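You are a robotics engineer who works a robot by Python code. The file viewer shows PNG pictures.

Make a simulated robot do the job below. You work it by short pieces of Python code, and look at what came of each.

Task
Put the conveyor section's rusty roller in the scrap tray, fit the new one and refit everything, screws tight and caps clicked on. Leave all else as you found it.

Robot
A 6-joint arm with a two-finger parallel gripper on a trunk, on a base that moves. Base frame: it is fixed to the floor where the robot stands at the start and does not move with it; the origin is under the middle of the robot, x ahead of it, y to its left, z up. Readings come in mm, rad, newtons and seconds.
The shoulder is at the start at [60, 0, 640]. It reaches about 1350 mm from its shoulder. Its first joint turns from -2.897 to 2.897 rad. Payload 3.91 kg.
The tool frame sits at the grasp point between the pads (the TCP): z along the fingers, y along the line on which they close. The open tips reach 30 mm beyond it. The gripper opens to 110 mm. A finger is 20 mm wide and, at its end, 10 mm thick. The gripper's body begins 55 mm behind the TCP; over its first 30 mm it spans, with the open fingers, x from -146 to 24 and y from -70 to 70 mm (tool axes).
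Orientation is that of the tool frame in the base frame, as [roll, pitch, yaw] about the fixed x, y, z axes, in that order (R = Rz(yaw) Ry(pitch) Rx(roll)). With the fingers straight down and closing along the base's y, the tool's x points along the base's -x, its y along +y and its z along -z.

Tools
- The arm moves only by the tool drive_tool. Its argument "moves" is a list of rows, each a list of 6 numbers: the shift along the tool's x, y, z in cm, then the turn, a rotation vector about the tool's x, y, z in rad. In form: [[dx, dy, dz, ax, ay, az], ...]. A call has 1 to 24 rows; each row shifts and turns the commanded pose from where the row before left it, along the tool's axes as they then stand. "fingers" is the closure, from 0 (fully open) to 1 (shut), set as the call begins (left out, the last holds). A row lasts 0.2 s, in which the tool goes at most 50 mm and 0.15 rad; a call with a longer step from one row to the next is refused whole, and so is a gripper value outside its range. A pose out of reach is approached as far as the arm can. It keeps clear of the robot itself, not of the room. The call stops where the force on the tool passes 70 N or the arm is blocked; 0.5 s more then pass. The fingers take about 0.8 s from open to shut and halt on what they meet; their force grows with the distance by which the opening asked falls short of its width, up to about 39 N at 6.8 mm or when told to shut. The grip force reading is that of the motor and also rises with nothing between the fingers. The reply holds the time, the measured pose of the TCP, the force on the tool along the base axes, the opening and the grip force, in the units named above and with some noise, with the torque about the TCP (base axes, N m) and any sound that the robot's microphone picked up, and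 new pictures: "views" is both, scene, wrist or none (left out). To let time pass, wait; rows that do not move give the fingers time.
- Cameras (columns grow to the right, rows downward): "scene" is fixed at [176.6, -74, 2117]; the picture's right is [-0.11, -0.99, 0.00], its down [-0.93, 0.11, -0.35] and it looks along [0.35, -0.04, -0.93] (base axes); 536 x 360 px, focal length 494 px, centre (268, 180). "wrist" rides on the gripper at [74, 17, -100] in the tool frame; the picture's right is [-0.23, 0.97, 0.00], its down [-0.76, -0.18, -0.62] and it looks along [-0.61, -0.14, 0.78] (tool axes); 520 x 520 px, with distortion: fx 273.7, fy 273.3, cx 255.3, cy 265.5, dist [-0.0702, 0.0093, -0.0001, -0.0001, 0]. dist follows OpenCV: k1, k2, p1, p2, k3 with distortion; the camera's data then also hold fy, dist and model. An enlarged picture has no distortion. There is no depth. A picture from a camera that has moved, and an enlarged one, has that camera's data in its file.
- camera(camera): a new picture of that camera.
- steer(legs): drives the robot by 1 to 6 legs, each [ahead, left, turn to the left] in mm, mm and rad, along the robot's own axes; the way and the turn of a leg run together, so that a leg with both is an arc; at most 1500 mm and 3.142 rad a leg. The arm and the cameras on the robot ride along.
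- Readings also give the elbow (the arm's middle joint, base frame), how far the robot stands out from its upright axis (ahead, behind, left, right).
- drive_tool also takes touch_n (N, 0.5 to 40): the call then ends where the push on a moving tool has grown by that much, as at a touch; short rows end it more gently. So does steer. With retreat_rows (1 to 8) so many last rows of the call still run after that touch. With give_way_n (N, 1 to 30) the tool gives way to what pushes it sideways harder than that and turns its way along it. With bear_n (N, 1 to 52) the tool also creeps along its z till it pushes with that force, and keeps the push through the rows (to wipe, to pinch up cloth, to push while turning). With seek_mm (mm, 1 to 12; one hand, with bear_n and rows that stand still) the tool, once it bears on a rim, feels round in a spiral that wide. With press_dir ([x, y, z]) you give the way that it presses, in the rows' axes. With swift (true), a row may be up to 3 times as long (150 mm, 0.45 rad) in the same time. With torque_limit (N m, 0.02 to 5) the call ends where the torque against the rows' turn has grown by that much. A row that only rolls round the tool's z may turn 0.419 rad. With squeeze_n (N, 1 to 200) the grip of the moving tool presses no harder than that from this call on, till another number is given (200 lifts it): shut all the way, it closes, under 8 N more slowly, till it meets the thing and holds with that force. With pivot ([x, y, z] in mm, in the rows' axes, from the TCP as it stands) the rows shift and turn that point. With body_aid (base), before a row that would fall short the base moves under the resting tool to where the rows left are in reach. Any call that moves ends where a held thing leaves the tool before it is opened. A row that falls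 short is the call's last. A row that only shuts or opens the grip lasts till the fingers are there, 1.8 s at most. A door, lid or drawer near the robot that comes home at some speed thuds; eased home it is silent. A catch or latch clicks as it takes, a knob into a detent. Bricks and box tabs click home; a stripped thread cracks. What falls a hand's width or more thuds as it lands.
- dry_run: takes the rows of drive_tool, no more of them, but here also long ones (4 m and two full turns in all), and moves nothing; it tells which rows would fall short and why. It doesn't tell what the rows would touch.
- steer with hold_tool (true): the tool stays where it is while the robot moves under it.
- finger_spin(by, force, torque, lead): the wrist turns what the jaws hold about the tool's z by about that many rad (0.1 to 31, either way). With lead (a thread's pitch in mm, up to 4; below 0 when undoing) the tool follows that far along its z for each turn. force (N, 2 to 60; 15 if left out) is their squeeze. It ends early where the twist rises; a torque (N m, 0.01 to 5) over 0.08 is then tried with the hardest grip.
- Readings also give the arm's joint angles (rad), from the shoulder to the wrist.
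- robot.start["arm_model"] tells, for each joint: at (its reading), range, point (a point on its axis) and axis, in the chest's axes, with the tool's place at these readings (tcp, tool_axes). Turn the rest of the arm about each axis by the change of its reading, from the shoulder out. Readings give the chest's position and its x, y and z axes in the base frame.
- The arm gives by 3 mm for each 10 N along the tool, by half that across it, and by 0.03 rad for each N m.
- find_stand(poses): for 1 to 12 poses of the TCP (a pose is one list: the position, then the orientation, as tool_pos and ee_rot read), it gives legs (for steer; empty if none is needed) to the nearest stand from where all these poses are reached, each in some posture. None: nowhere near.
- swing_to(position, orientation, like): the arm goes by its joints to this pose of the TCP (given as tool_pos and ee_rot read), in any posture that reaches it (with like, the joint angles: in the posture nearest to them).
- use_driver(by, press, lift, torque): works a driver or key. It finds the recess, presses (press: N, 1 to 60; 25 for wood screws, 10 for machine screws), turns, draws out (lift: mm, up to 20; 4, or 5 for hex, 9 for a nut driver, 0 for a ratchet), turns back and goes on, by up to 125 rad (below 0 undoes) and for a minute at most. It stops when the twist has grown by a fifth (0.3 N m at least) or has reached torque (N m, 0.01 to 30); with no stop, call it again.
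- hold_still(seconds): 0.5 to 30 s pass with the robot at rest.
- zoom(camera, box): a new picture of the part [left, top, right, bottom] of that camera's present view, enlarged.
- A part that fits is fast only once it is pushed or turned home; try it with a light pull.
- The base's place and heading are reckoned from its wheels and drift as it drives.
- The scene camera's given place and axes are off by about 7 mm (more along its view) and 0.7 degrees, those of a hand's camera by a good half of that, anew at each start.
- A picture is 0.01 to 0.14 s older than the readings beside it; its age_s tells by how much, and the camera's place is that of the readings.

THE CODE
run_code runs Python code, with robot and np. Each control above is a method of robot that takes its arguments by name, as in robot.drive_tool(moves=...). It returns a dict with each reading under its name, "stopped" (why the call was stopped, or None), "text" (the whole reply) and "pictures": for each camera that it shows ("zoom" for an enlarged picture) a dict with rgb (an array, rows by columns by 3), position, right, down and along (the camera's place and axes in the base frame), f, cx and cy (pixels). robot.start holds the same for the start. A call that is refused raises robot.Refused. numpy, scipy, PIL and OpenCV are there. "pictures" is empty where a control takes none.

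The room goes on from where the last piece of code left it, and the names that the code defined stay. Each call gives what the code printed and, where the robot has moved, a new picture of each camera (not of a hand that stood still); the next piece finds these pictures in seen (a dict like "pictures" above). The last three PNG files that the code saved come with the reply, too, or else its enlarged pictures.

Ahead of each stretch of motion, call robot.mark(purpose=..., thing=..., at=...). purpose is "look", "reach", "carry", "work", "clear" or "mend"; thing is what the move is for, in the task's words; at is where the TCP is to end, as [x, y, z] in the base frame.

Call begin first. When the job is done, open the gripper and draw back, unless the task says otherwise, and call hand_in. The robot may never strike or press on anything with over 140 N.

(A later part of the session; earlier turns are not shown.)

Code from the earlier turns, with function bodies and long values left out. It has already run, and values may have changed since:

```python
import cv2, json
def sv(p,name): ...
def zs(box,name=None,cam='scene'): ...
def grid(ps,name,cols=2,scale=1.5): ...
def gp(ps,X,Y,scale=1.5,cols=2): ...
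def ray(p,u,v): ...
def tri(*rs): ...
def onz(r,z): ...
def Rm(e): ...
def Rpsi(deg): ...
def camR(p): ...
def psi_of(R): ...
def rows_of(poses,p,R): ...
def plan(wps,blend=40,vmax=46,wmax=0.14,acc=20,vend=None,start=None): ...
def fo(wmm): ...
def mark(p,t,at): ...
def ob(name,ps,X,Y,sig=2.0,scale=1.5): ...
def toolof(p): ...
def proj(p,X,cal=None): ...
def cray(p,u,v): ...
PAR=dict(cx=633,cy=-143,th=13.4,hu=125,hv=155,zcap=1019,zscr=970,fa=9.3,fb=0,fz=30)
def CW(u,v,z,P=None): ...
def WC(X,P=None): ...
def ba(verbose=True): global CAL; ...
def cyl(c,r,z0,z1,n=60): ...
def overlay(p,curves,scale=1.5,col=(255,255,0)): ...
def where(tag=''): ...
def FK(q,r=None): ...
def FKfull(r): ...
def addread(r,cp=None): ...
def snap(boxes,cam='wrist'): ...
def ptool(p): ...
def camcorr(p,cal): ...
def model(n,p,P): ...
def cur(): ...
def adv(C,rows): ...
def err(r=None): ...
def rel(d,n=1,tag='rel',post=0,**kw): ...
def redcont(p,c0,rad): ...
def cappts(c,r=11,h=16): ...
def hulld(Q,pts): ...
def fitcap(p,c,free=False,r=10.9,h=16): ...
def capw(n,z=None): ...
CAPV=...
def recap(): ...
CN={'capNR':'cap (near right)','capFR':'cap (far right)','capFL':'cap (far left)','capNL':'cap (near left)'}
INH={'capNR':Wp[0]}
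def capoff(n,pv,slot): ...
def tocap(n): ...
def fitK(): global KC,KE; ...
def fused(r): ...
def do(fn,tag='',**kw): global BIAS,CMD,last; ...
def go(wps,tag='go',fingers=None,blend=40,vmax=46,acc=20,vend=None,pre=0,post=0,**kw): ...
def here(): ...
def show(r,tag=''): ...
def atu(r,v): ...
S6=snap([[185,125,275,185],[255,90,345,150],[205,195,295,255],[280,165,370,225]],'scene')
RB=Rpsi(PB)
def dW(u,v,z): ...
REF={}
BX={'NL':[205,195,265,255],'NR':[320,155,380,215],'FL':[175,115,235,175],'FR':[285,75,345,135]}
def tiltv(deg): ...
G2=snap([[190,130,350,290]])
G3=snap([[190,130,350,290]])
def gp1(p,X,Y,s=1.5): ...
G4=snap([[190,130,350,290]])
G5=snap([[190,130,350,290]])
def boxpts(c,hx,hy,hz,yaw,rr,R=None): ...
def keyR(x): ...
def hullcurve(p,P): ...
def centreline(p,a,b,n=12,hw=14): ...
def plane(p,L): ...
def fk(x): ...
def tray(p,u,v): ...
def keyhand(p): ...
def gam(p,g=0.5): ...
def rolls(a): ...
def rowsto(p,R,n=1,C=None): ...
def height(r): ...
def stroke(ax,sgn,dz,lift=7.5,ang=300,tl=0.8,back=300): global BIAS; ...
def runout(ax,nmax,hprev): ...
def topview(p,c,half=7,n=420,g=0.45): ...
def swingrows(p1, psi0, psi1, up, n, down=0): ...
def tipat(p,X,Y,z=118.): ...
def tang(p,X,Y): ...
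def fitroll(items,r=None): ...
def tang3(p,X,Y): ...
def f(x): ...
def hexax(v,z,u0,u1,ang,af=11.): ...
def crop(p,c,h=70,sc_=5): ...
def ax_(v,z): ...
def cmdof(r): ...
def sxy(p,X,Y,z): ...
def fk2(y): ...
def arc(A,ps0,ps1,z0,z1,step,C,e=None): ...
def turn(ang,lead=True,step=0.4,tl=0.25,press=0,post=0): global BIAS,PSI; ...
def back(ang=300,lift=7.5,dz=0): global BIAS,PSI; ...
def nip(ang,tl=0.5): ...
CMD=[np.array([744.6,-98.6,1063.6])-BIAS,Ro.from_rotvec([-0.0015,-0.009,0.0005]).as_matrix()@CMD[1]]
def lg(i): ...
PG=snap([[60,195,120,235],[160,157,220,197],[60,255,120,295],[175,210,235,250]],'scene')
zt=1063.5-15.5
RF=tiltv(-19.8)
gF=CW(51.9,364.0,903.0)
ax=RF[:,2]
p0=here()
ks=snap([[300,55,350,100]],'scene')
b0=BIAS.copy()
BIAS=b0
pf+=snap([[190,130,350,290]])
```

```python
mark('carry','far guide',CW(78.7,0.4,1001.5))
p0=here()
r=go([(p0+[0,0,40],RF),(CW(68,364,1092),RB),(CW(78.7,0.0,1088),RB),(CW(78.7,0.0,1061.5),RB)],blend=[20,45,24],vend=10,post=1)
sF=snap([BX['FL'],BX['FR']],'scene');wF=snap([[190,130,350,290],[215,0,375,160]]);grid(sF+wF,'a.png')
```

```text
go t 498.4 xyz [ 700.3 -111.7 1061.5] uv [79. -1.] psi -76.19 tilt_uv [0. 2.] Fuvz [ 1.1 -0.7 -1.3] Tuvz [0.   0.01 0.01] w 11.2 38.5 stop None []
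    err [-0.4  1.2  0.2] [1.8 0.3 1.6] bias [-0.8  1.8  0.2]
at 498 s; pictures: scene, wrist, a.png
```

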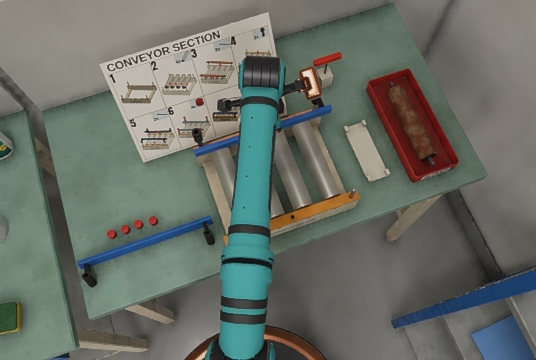

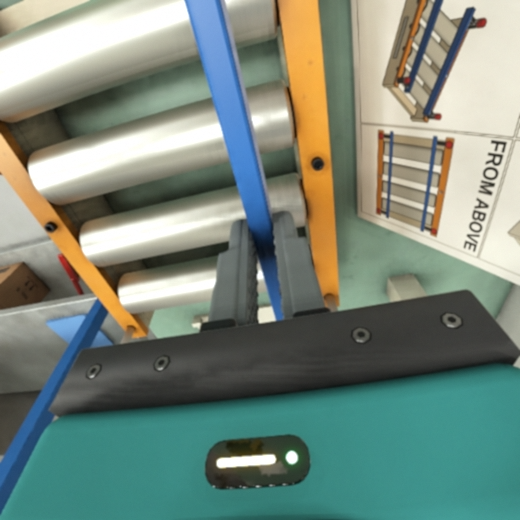

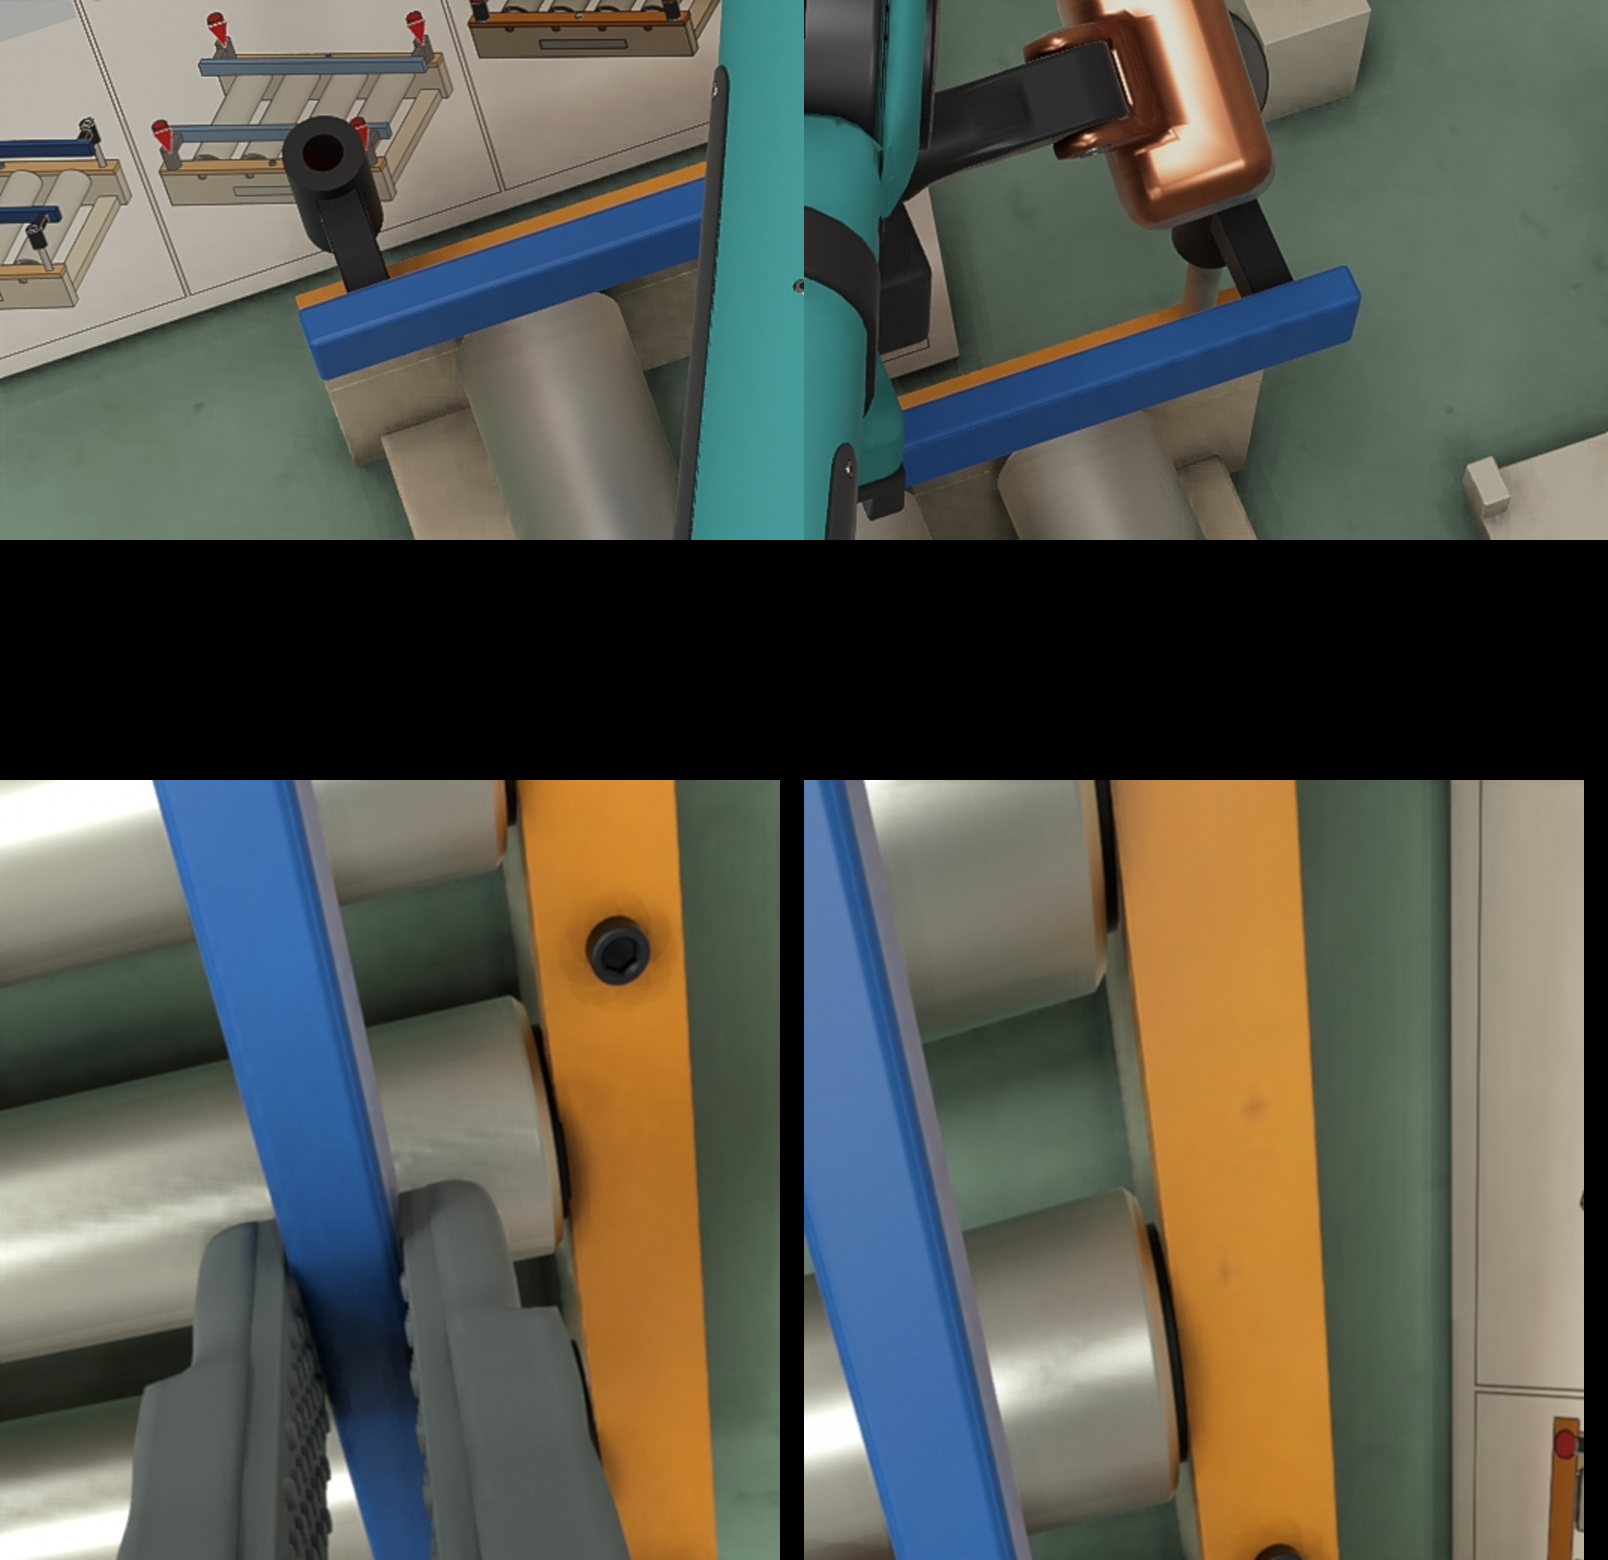

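```python
def tm(pa,pb,X,Y,h=22,s=14):
    A=cv2.resize(pa['rgb'],None,fx=3,fy=3,interpolation=cv2.INTER_CUBIC).astype(np.float32);B=cv2.resize(pb['rgb'],None,fx=3,fy=3,interpolation=cv2.INTER_CUBIC).astype(np.float32)
    x,y,h,s=int(X*2),int(Y*2),2*h,2*s
    m=cv2.matchTemplate(B[y-h-s:y+h+s,x-h-s:x+h+s],A[y-h:y+h,x-h:x+h],cv2.TM_CCOEFF_NORMED)
    j=np.unravel_index(m.argmax(),m.shape);return X+(j[1]-s)/2,Y+(j[0]-s)/2,m.max()
def cmpf(ref,now,X,Y,dz,zr,zn,h=22):
    x,y,q=tm(ref,now,X,Y,h);a=sxy(ref,X,Y,zr+dz);b=sxy(now,x,y,zn+dz);print('ref',a.round(2),'now',b.round(2),'d',(b-a).round(2),'q',round(q,3));return b
zr,zn=1063.3,1061.5
cmpf(REF['gF'][1][0],sF[0],319,149,-15.5,zr,zn,28)
cmpf(REF['gF'][1][0],sF[0],305,318,-15,zr,zn)
cmpf(REF['gF'][1][1],sF[1],545,272,-15,zr,zn)
cmpf(REF['gF'][1][0],sF[0],385,437,0,900,900)
print('posts',sxy(S6[0],123,139,996),sxy(S6[1],1342-804,114,996),sxy(S6[2],229,881-540,996),sxy(S6[3],1468-804,762-540,996))
grid([gam(REF['gF'][1][0]),gam(REF['gF'][1][1]),gam(sF[0]),gam(sF[1])],'a.png')
```

```text
ref [124.95 155.2 ] now [124.44 154.66] d [-0.52 -0.54] q 0.991
ref [ 79.28 172.88] now [ 78.73 172.38] d [-0.56 -0.51] q 0.988
ref [  79.54 -173.32] now [  78.42 -173.51] d [-1.12 -0.19] q 0.995
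ref [104.62 163.58] now [104.62 163.58] d [0. 0.] q 0.998
posts [125.99 155.  ] [ 125.1  -155.27] [-124.68  155.  ] [-125.07 -155.54]
at 498 s; pictures: a.png
```

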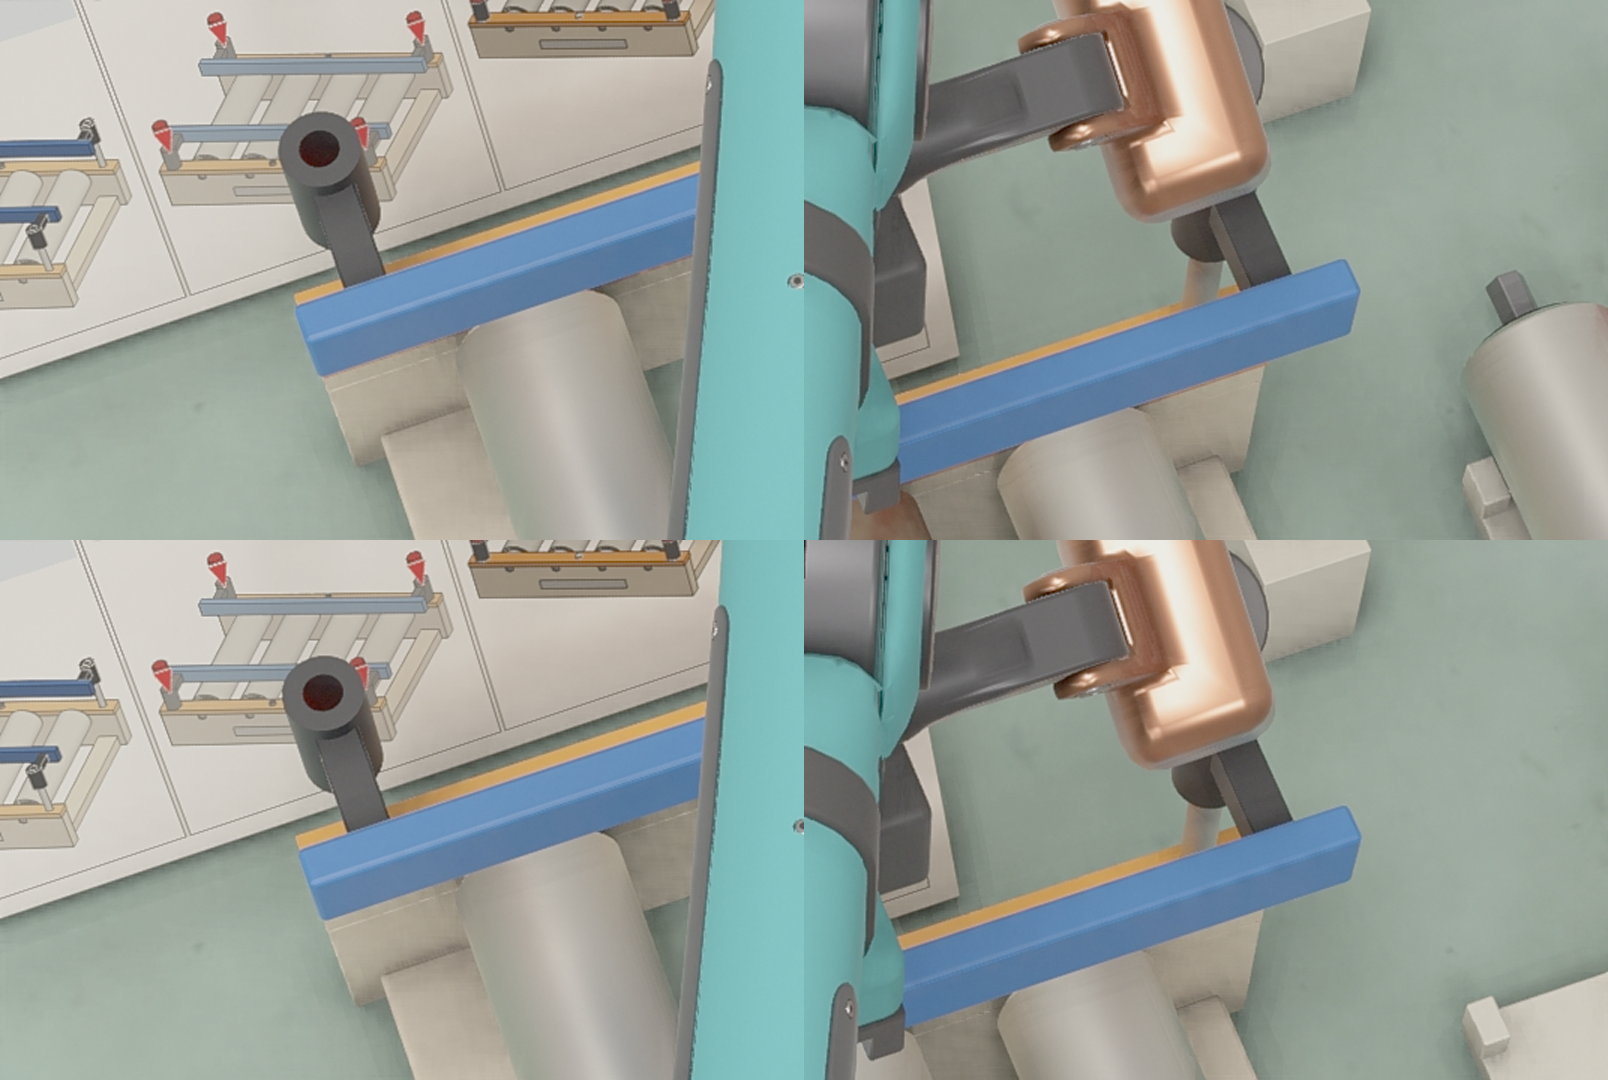

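```python
def lower(d,z1,tag,touch_n=6,n0=3,dz0=3.0,step=5.0,R1=None):
    global BIAS
    h0=here();b0=BIAS.copy();R1=CMD[1] if R1 is None else R1
    poses=[(h0+d*0.8-[0,0,1.5]-BIAS,R1),(h0+d-[0,0,4]-BIAS,R1)]
    z=h0[2]-4
    for k in range(n0): z-=dz0;poses.append((np.r_[(h0+d)[:2],z]-BIAS,R1))
    n=int(np.ceil((z-z1)/step))
    for zz in np.linspace(z,z1,n+1)[1:]: poses.append((np.r_[(h0+d)[:2],zz]-BIAS,R1))
    r=do(robot.drive_tool,tag,moves=rows_of(poses,*CMD),touch_n=touch_n);BIAS=b0;return r
r=lower(dW(1.1,0.4,0),998.5,'fit')
sF=snap([BX['FL'],BX['FR']],'scene');grid(sF,'a.png')
```

```text
fit t 502.5 xyz [ 700.7 -110.7 1002.2] uv [79.6 -0.1] psi -76.22 tilt_uv [-2. -2.] Fuvz [-1.4 -2.7 -1.1] Tuvz [-0.19  0.06 -0.05] w 11.1 39.0 stop stopped in row 16: the force on the tool changed by as much as was asked []
    err [-1.1  1.5  0.2] [-1.9  1.5  1.1] bias [-0.8  1.8  0.2]
at 503 s; pictures: scene, wrist, a.png
```

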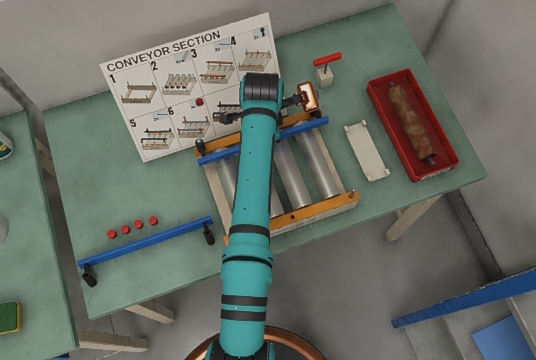

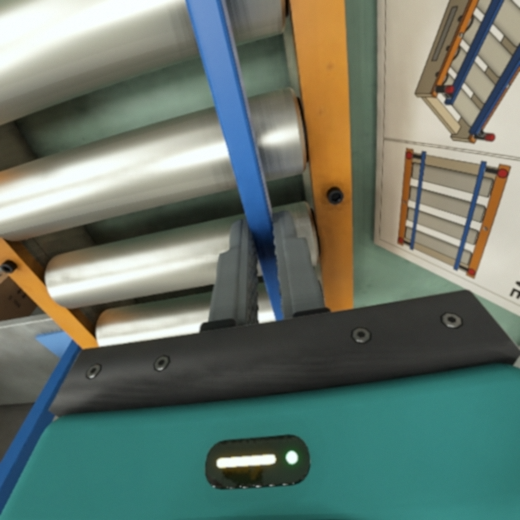

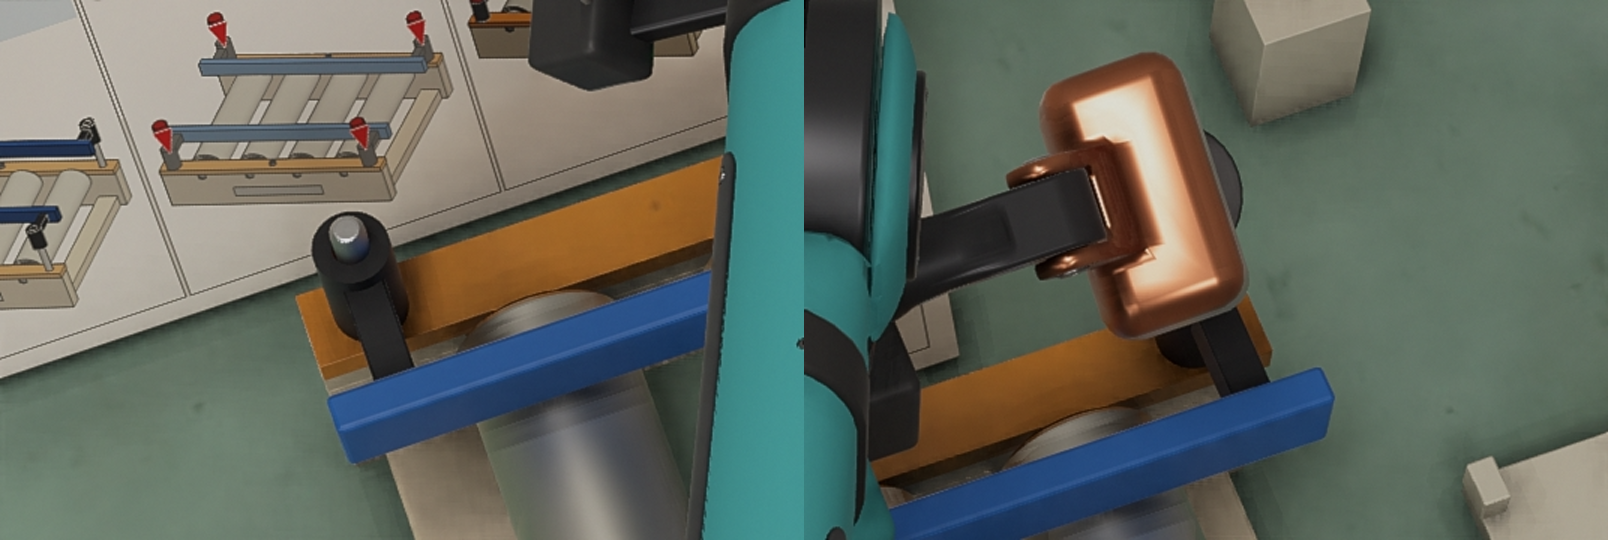

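```python
mark('clear','far guide',here()+[0,0,45])
b0=BIAS.copy();r=do(robot.drive_tool,'open',moves=[[0.]*6],fingers=fo(22));BIAS=b0
RN=tiltv(19.8);gN=CW(-30.9,364.1,903.0);ax=RN[:,2]
mark('reach','near guide',gN)
p0=here()
r=go([(p0+[0,0,50],RB),(CW(22,260,1050),tiltv(13)),(gN-ax*115,RN),(gN-ax*30,RN)],blend=[22,60,50],vend=12)
pf=snap([[190,130,350,290]])
sA=snap([[180,125,260,185],[265,88,345,148]],'scene');grid(sA+S6[:2],'b.png');grid(pf,'a.png')
```

```text
open t 503.1 xyz [ 700.2 -109.8 1001.4] uv [79.4  0.9] psi -76.24 tilt_uv [-3. -1.] Fuvz [-0.4 -0.8 -0.4] Tuvz [ 0.02 -0.01  0.  ] w 22.0 0.0 stop None []
    err [-1.5  2.5 -0.6] [-2.   2.8  0.7] bias [-1.1  2.  -0.1]
go t 507.0 xyz [516.5 220.2 930.5] uv [-20.8 365. ] psi -75.98 tilt_uv [-337.   -3.] Fuvz [ 0.7  0.  -0.4] Tuvz [-0.02 -0.    0.03] w 22.0 0.0 stop None []
    err [-1.   2.6 -0.5] [-0.9 -1.9  5.3] bias [-0.9  2.1 -0.1]
at 507 s; pictures: scene, wrist, b.png, a.png
```

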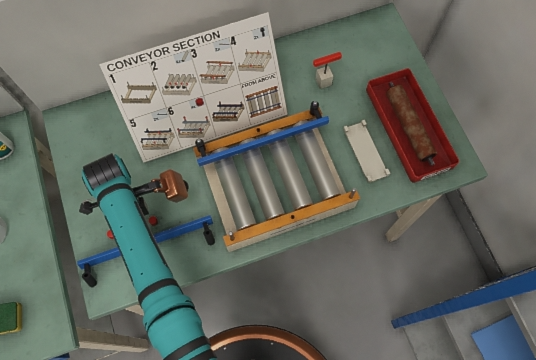

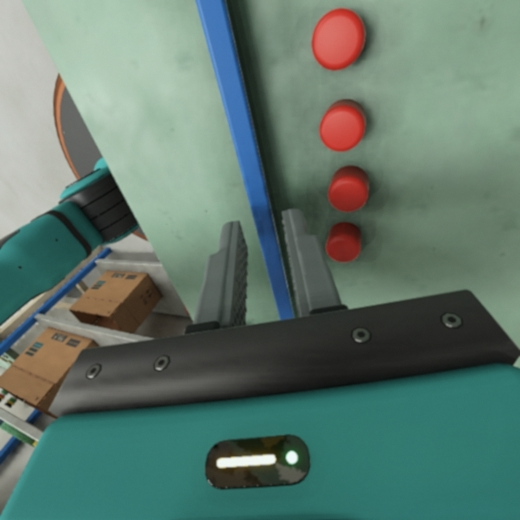

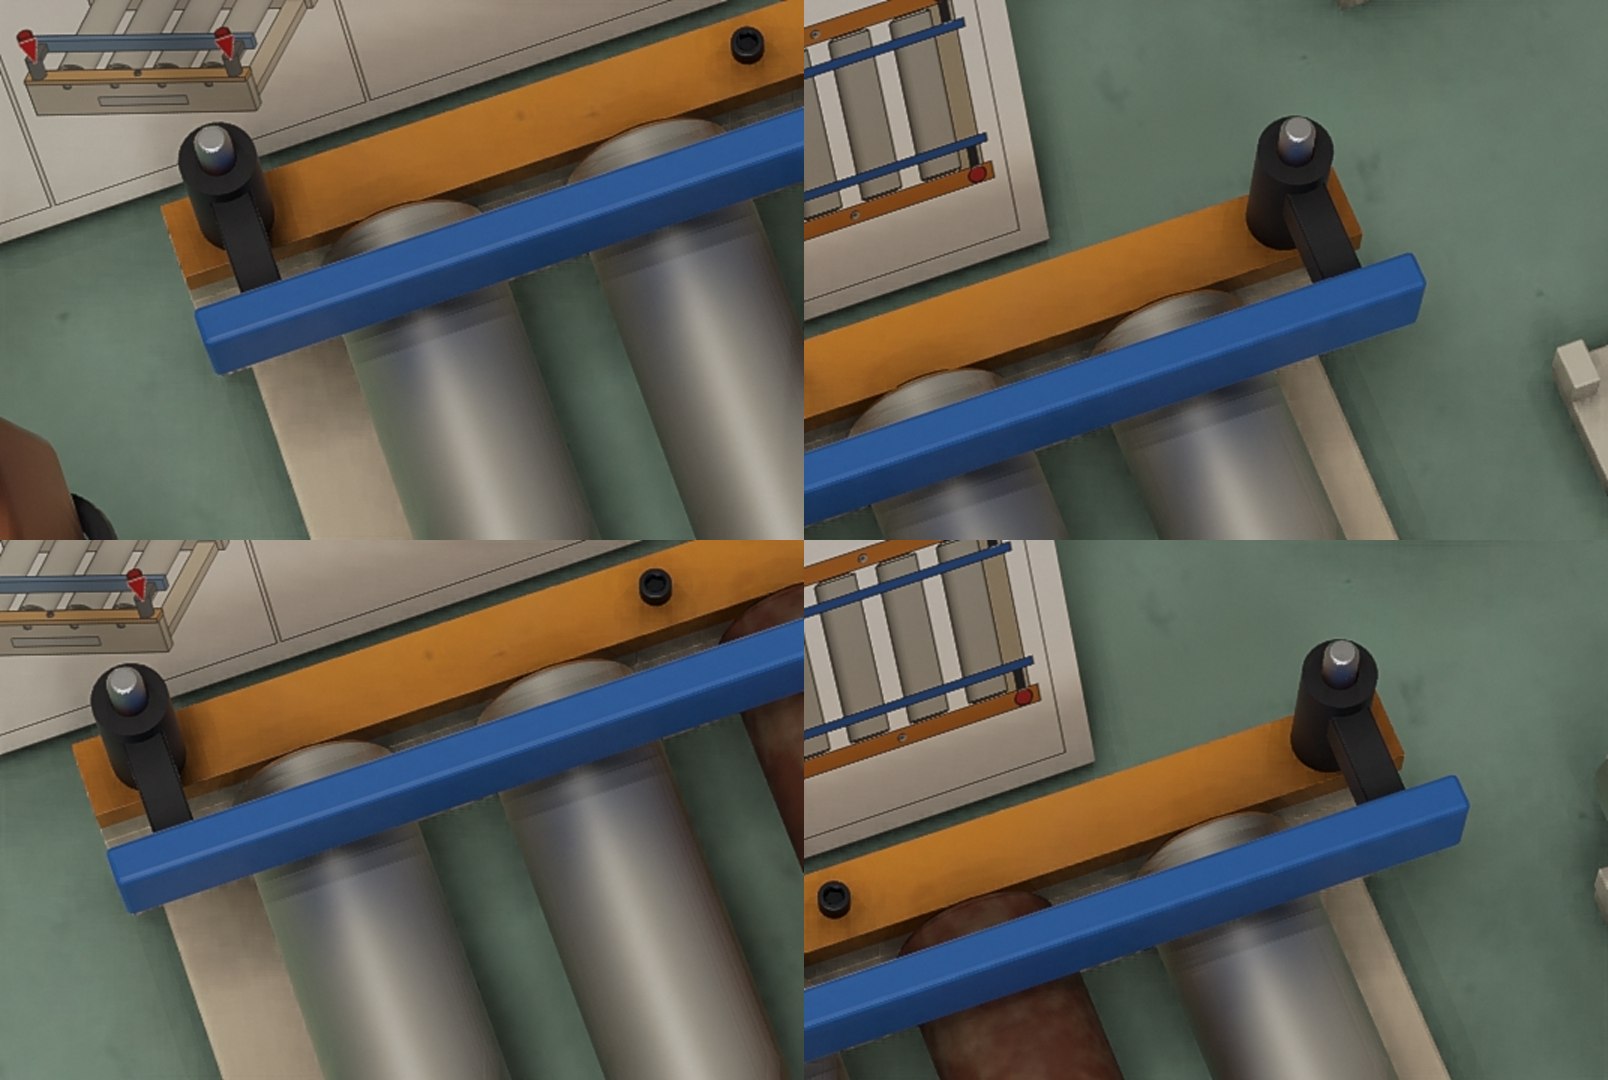

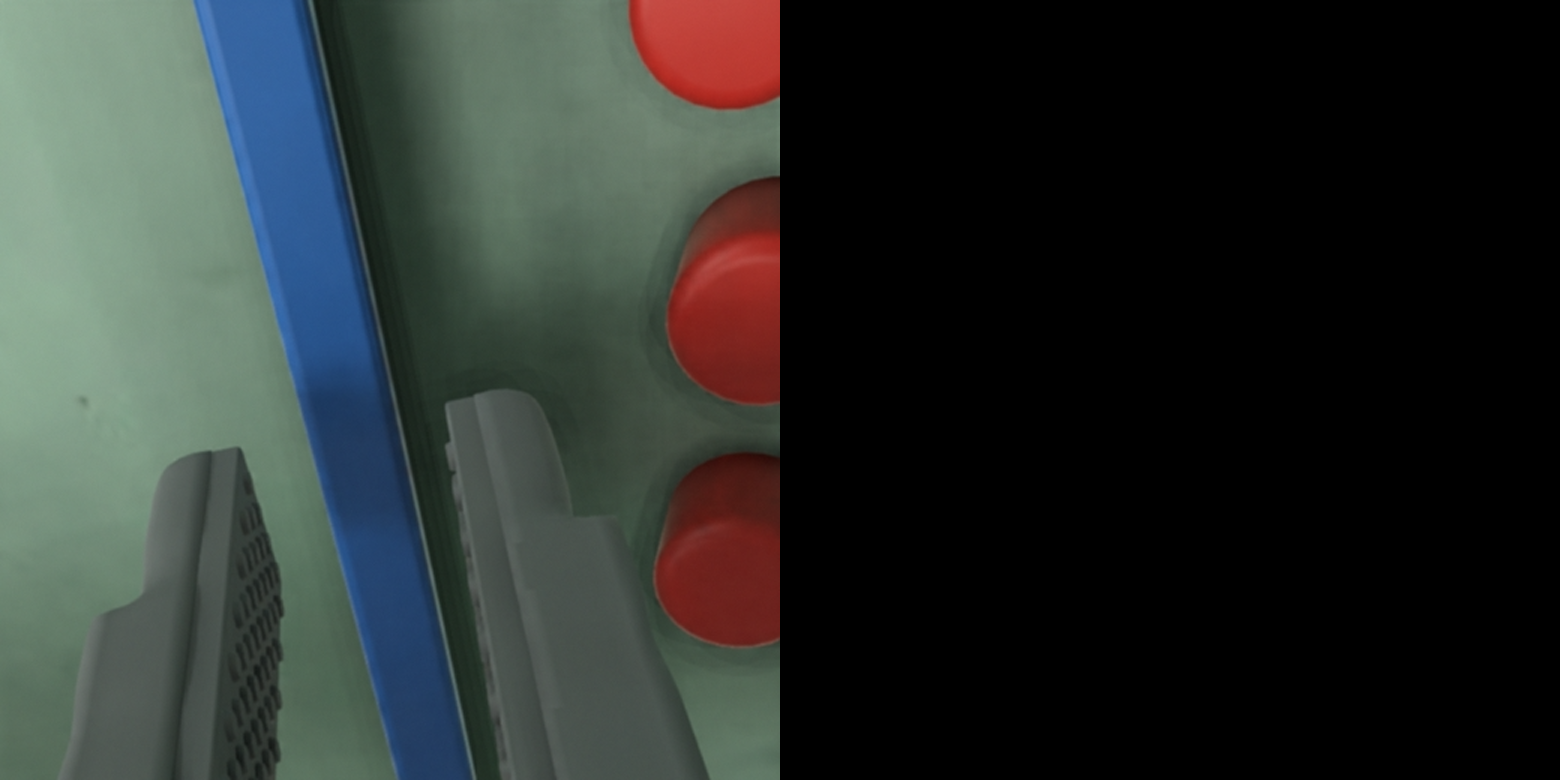

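```python
r=go([(gN,RN)],vend=8)
b0=BIAS.copy();r=do(robot.drive_tool,'grip',moves=[[0.]*6],fingers=1.0);BIAS=b0
tg_=cur()[0];pf=snap([[190,130,350,290]])
if 10<r['gripper_width']<12.5:
    mark('carry','near guide',CW(-78.7,0.4,1001.5))
    p0=here()
    r=go([(p0+[0,0,40],RN),(CW(-60,364,1092),RB),(CW(-78.7,0.8,1088),RB),(CW(-78.7,0.8,1061.5),RB)],blend=[20,45,24],vend=10,post=1)
    sN=snap([BX['NL'],BX['NR']],'scene');grid([gam(q) for q in REF['gN'][1]+sN],'a.png')
    zr,zn=1063.7,cur()[0][2]
    cmpf(REF['gN'][1][0],sN[0],346,293,-15.5,zr,zn,28)
    cmpf(REF['gN'][1][1],sN[1],470,248,-15.5,zr,zn,28)
grid(pf+G4,'b.png',scale=1.0)
```

```text
go t 508.2 xyz [507.  217.6 902.7] uv [-30.6 364.8] psi -76.00 tilt_uv [-338.   -3.] Fuvz [-0.1 -0.4  0.4] Tuvz [-0.03 -0.02 -0.01] w 22.0 0.1 stop None []
    err [-0.8  2.8 -0.4] [-0.8 -1.4  4.9] bias [-0.8  2.3 -0.2]
grip t 508.8 xyz [506.3 216.9 902.1] uv [-31.5 364.2] psi -76.05 tilt_uv [-342.   -3.] Fuvz [-0.3 -0.3  1. ] Tuvz [-0.02  0.12  0.06] w 11.6 39.3 stop None []
    err [-1.5  2.1 -1. ] [-2.1  2.7  4. ] bias [-1.1  2.2 -0.5]
go t 513.0 xyz [ 546.  -149.6 1060.9] uv [-79.9  -1.2] psi -76.08 tilt_uv [-0. -4.] Fuvz [-0.5 -0.2 -1.7] Tuvz [ 0.05 -0.01 -0.02] w 11.6 38.9 stop None []
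    err [-1.5  0.1 -0.8] [-3.6 -0.6  3.4] bias [-1.1  1.5 -0.4]
ref [-125.57  155.27] now [-125.91  153.68] d [-0.33 -1.59] q 0.992
ref [-125.8 -154.4] now [-125.45 -156.43] d [ 0.35 -2.02] q 0.994
at 513 s; pictures: scene, wrist, a.png, b.png
```

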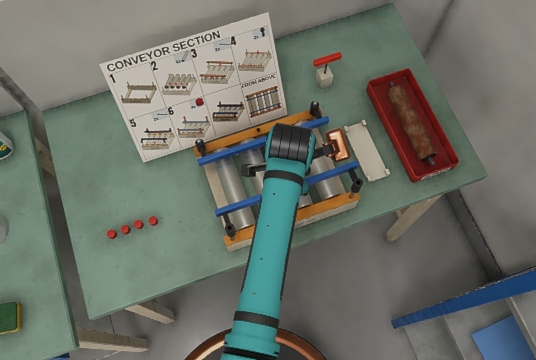

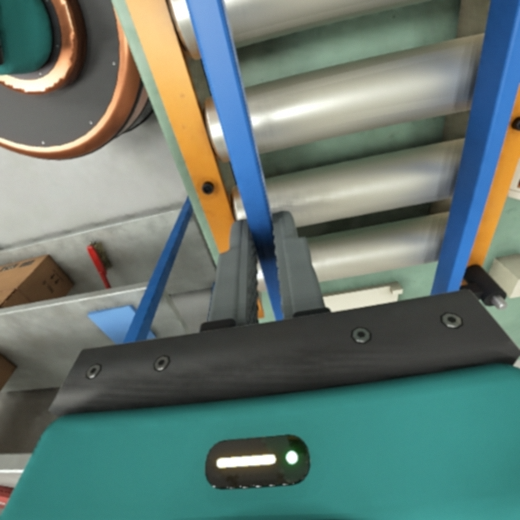

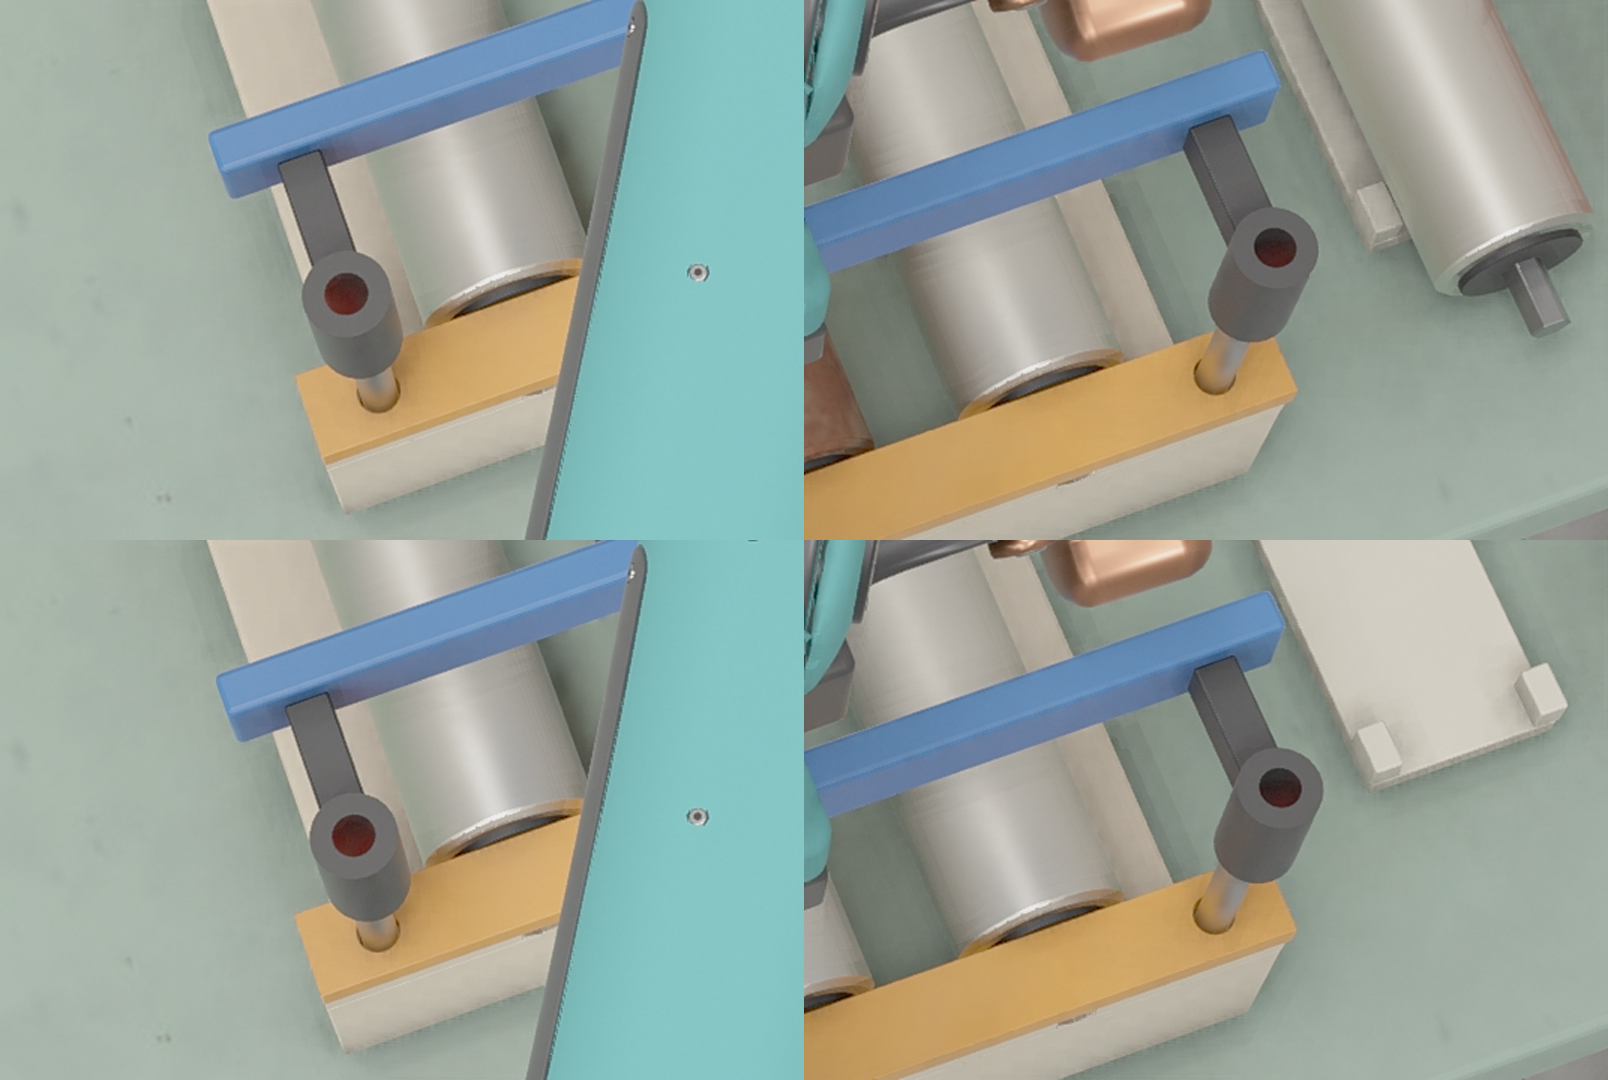

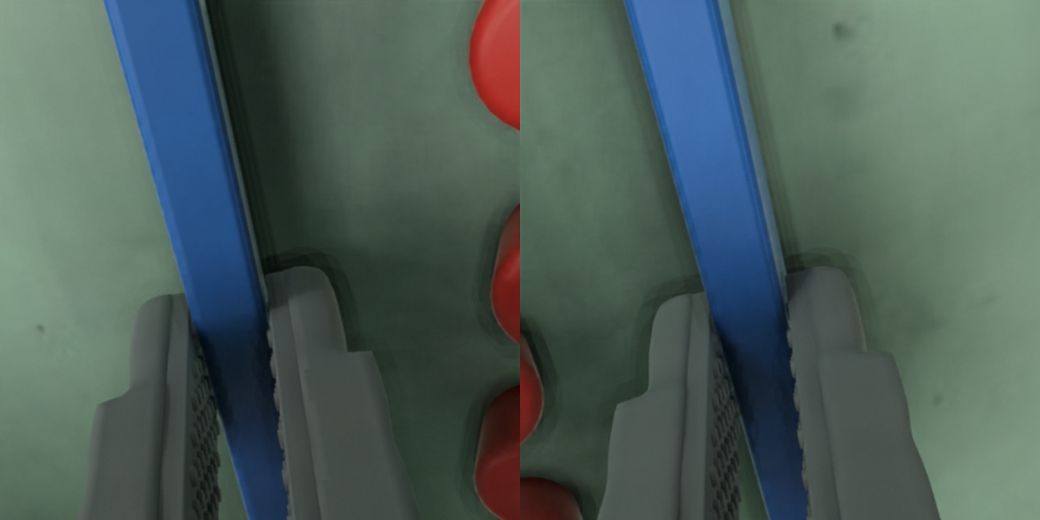

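```python
r=lower(dW(0.8,1.6,0),998.5,'fit')
sN=snap([BX['NL'],BX['NR']],'scene');grid(sN+S6[2:],'a.png')
```

```text
fit t 516.8 xyz [ 547.3 -146.7 1001.1] uv [-77.9   1.3] psi -76.20 tilt_uv [-1. -4.] Fuvz [-2.1 -2.2 -0.7] Tuvz [-0.01  0.01 -0.05] w 11.5 39.2 stop stopped in row 15: the force on the tool changed by as much as was asked []
    err [-0.6  1.2 -0.4] [-4.5 -0.4  1.4] bias [-1.1  1.5 -0.4]
at 517 s; pictures: scene, wrist, a.png
```

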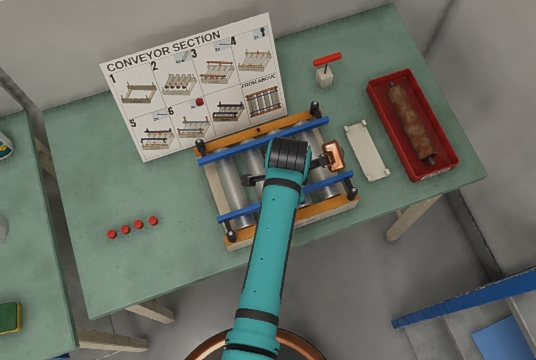

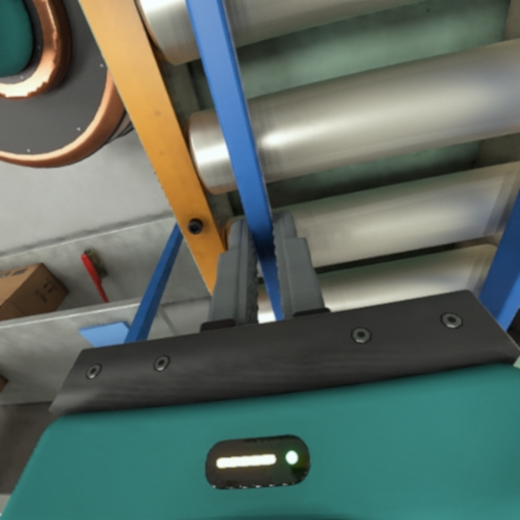

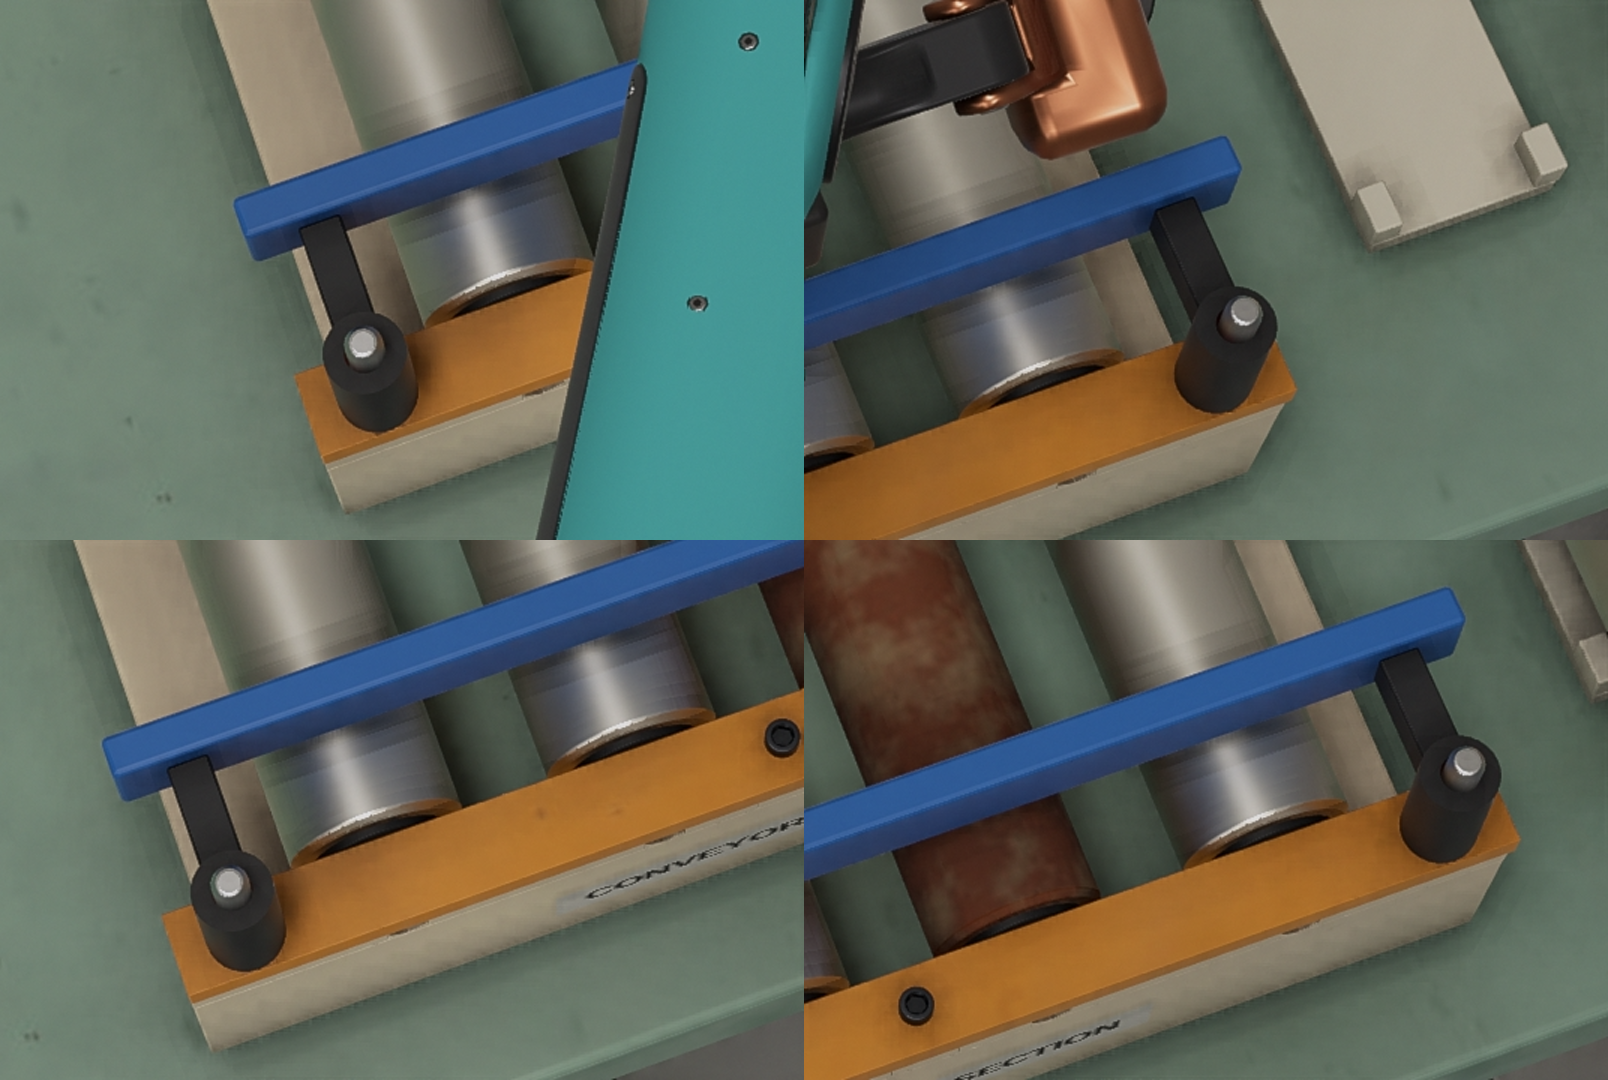

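```python
print(CN,{k:(np.round(v,2) if isinstance(v,np.ndarray) else type(v)) for k,v in INH.items()})
print({k:(np.round(v,2) if isinstance(v,np.ndarray) else type(v)) for k,v in CAPV.items()} if isinstance(CAPV,dict) else len(CAPV))
print(PAR)
sc_=snap([[100,205,165,249]],'scene')
CP={}
for n,(u,v) in {'capNR':(9.5,335),'capFR':(13,371.5),'capFL':(11.2,407),'capNL':(11.6,443)}.items():
    c,_,e_=fitcap(sc_[0],CW(u,v,879.0));CP[n]=c;print(n,WC(c).round(2),round(e_,2))
grid(sc_,'a.png')
```

```text
{'capNR': 'cap (near right)', 'capFR': 'cap (far right)', 'capFL': 'cap (far left)', 'capNL': 'cap (near left)'} {'capNR': <class 'dict'>, 'capFR': <class 'dict'>, 'capFL': <class 'dict'>, 'capNL': <class 'dict'>}
11
{'cx': np.float64(623.3117496996555), 'cy': np.float64(-129.4631370293106), 'th': np.float64(13.72685706029075), 'hu': np.float64(124.97502806274832), 'hv': np.float64(155.11793654388697), 'zcap': np.float64(1004.4367603164941), 'zscr': np.float64(948.6068425195286), 'fa': np.float64(9.574622596064094), 'fb': np.float64(0.9558942132957161), 'fz': np.float64(30.002813664454756), 'zpst': np.float64(996.031703880995)}
capNR [  8.59 333.53 879.  ] 0.51
capFR [ 12.49 371.84 879.  ] 0.57
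capFL [ 10.67 407.16 879.  ] 0.49
capNL [ 10.86 443.51 879.  ] 0.55
at 517 s; pictures: a.png
```

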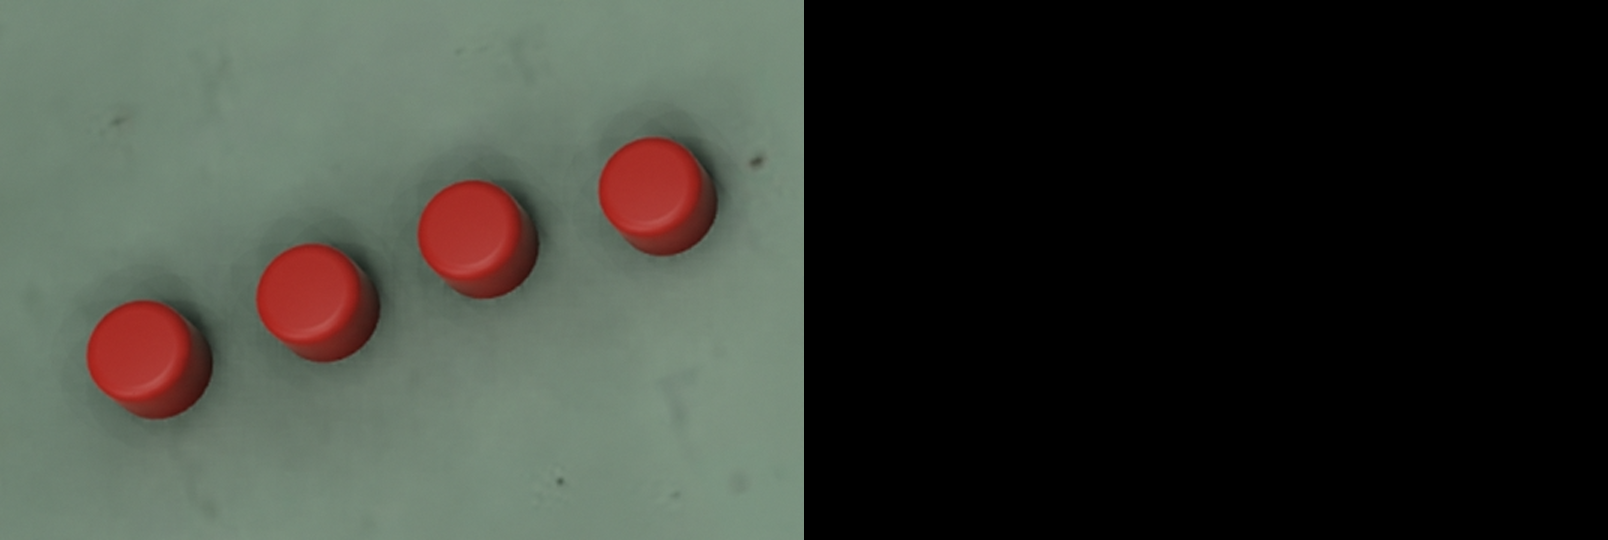

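```python
CPK={'capNR':(9.0,333.8),'capFR':(12.9,371.5),'capFL':(11.0,406.9),'capNL':(11.3,443.3)}
def inhand(p):
    t,R=ptool(p);c0=t+R@[0,0,18.0]
    c,_,e_=fitcap2(p,c0);return R.T@(c-t),e_
def fitcap2(p,c,free=False): return fitcap(p,c,free)
def pickcap(n,up=48,w=38):
    global BIAS
    g=CW(*CPK[n],896.4);mark('reach',CN[n],g);p0=here()
    top=np.r_[g[:2],1048]
    r=go([(np.r_[p0[:2],1052],RB),(top,RB),(g,RB)],fingers=fo(w),blend=[20,100],vend=11)
    if r['stopped']: return r
    b0=BIAS.copy();r=do(robot.drive_tool,'grip',moves=[[0.]*6],fingers=1.0);BIAS=b0
    return r
mark('clear','near guide',here()+[0,0,45])
b0=BIAS.copy();r=do(robot.drive_tool,'open',moves=[[0.]*6],fingers=fo(26));BIAS=b0
r=pickcap('capNR')
pf=snap([[195,165,335,305]]);print(inhand(pf[0]));print([inhand(INH[k]) for k in INH]);grid(pf+[INH['capNR']],'a.png')
```

```text
open t 517.4 xyz [ 547.8 -146.  1000.9] uv [-77.3   1.9] psi -76.18 tilt_uv [-2. -3.] Fuvz [-0.6 -1.  -0.1] Tuvz [-0.03 -0.01  0.  ] w 26.4 0.1 stop None []
    err [-0.2  1.9 -0.6] [-3.8  0.7  1.6] bias [-0.8  1.7 -0.5]
go t 520.8 xyz [553.3 198.5 896.1] uv [  9.8 335.2] psi -76.27 tilt_uv [-1. -3.] Fuvz [0.8 0.1 0.1] Tuvz [-0.03  0.02 -0.03] w 38.6 0.1 stop None []
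    err [-0.6  3.1 -0.7] [-2.8  0.6  0.2] bias [-0.9  2.1 -0.5]
grip t 522.1 xyz [552.7 198.6 895.9] uv [  9.3 335.5] psi -76.30 tilt_uv [-1. -2.] Fuvz [ 0.2 -0.4 -0.1] Tuvz [-0.   -0.02 -0.02] w 21.0 39.5 stop None []
    err [-1.2  3.2 -0.9] [-2.4  0.9 -0.5] bias [-1.   2.5 -0.6]
(array([-2.11,  0.54, 18.  ]), np.float64(3.2684785529488636))
[(array([-0.59,  0.55, 18.  ]), np.float64(3.3829938075703154)), (array([ 0.65,  0.38, 18.  ]), np.float64(2.634061901234503)), (array([ 1.18,  0.4 , 18.  ]), np.float64(2.8141093969195197)), (array([ 0.4 ,  0.57, 18.  ]), np.float64(2.790930218006338))]
at 522 s; pictures: scene, wrist, a.png
```

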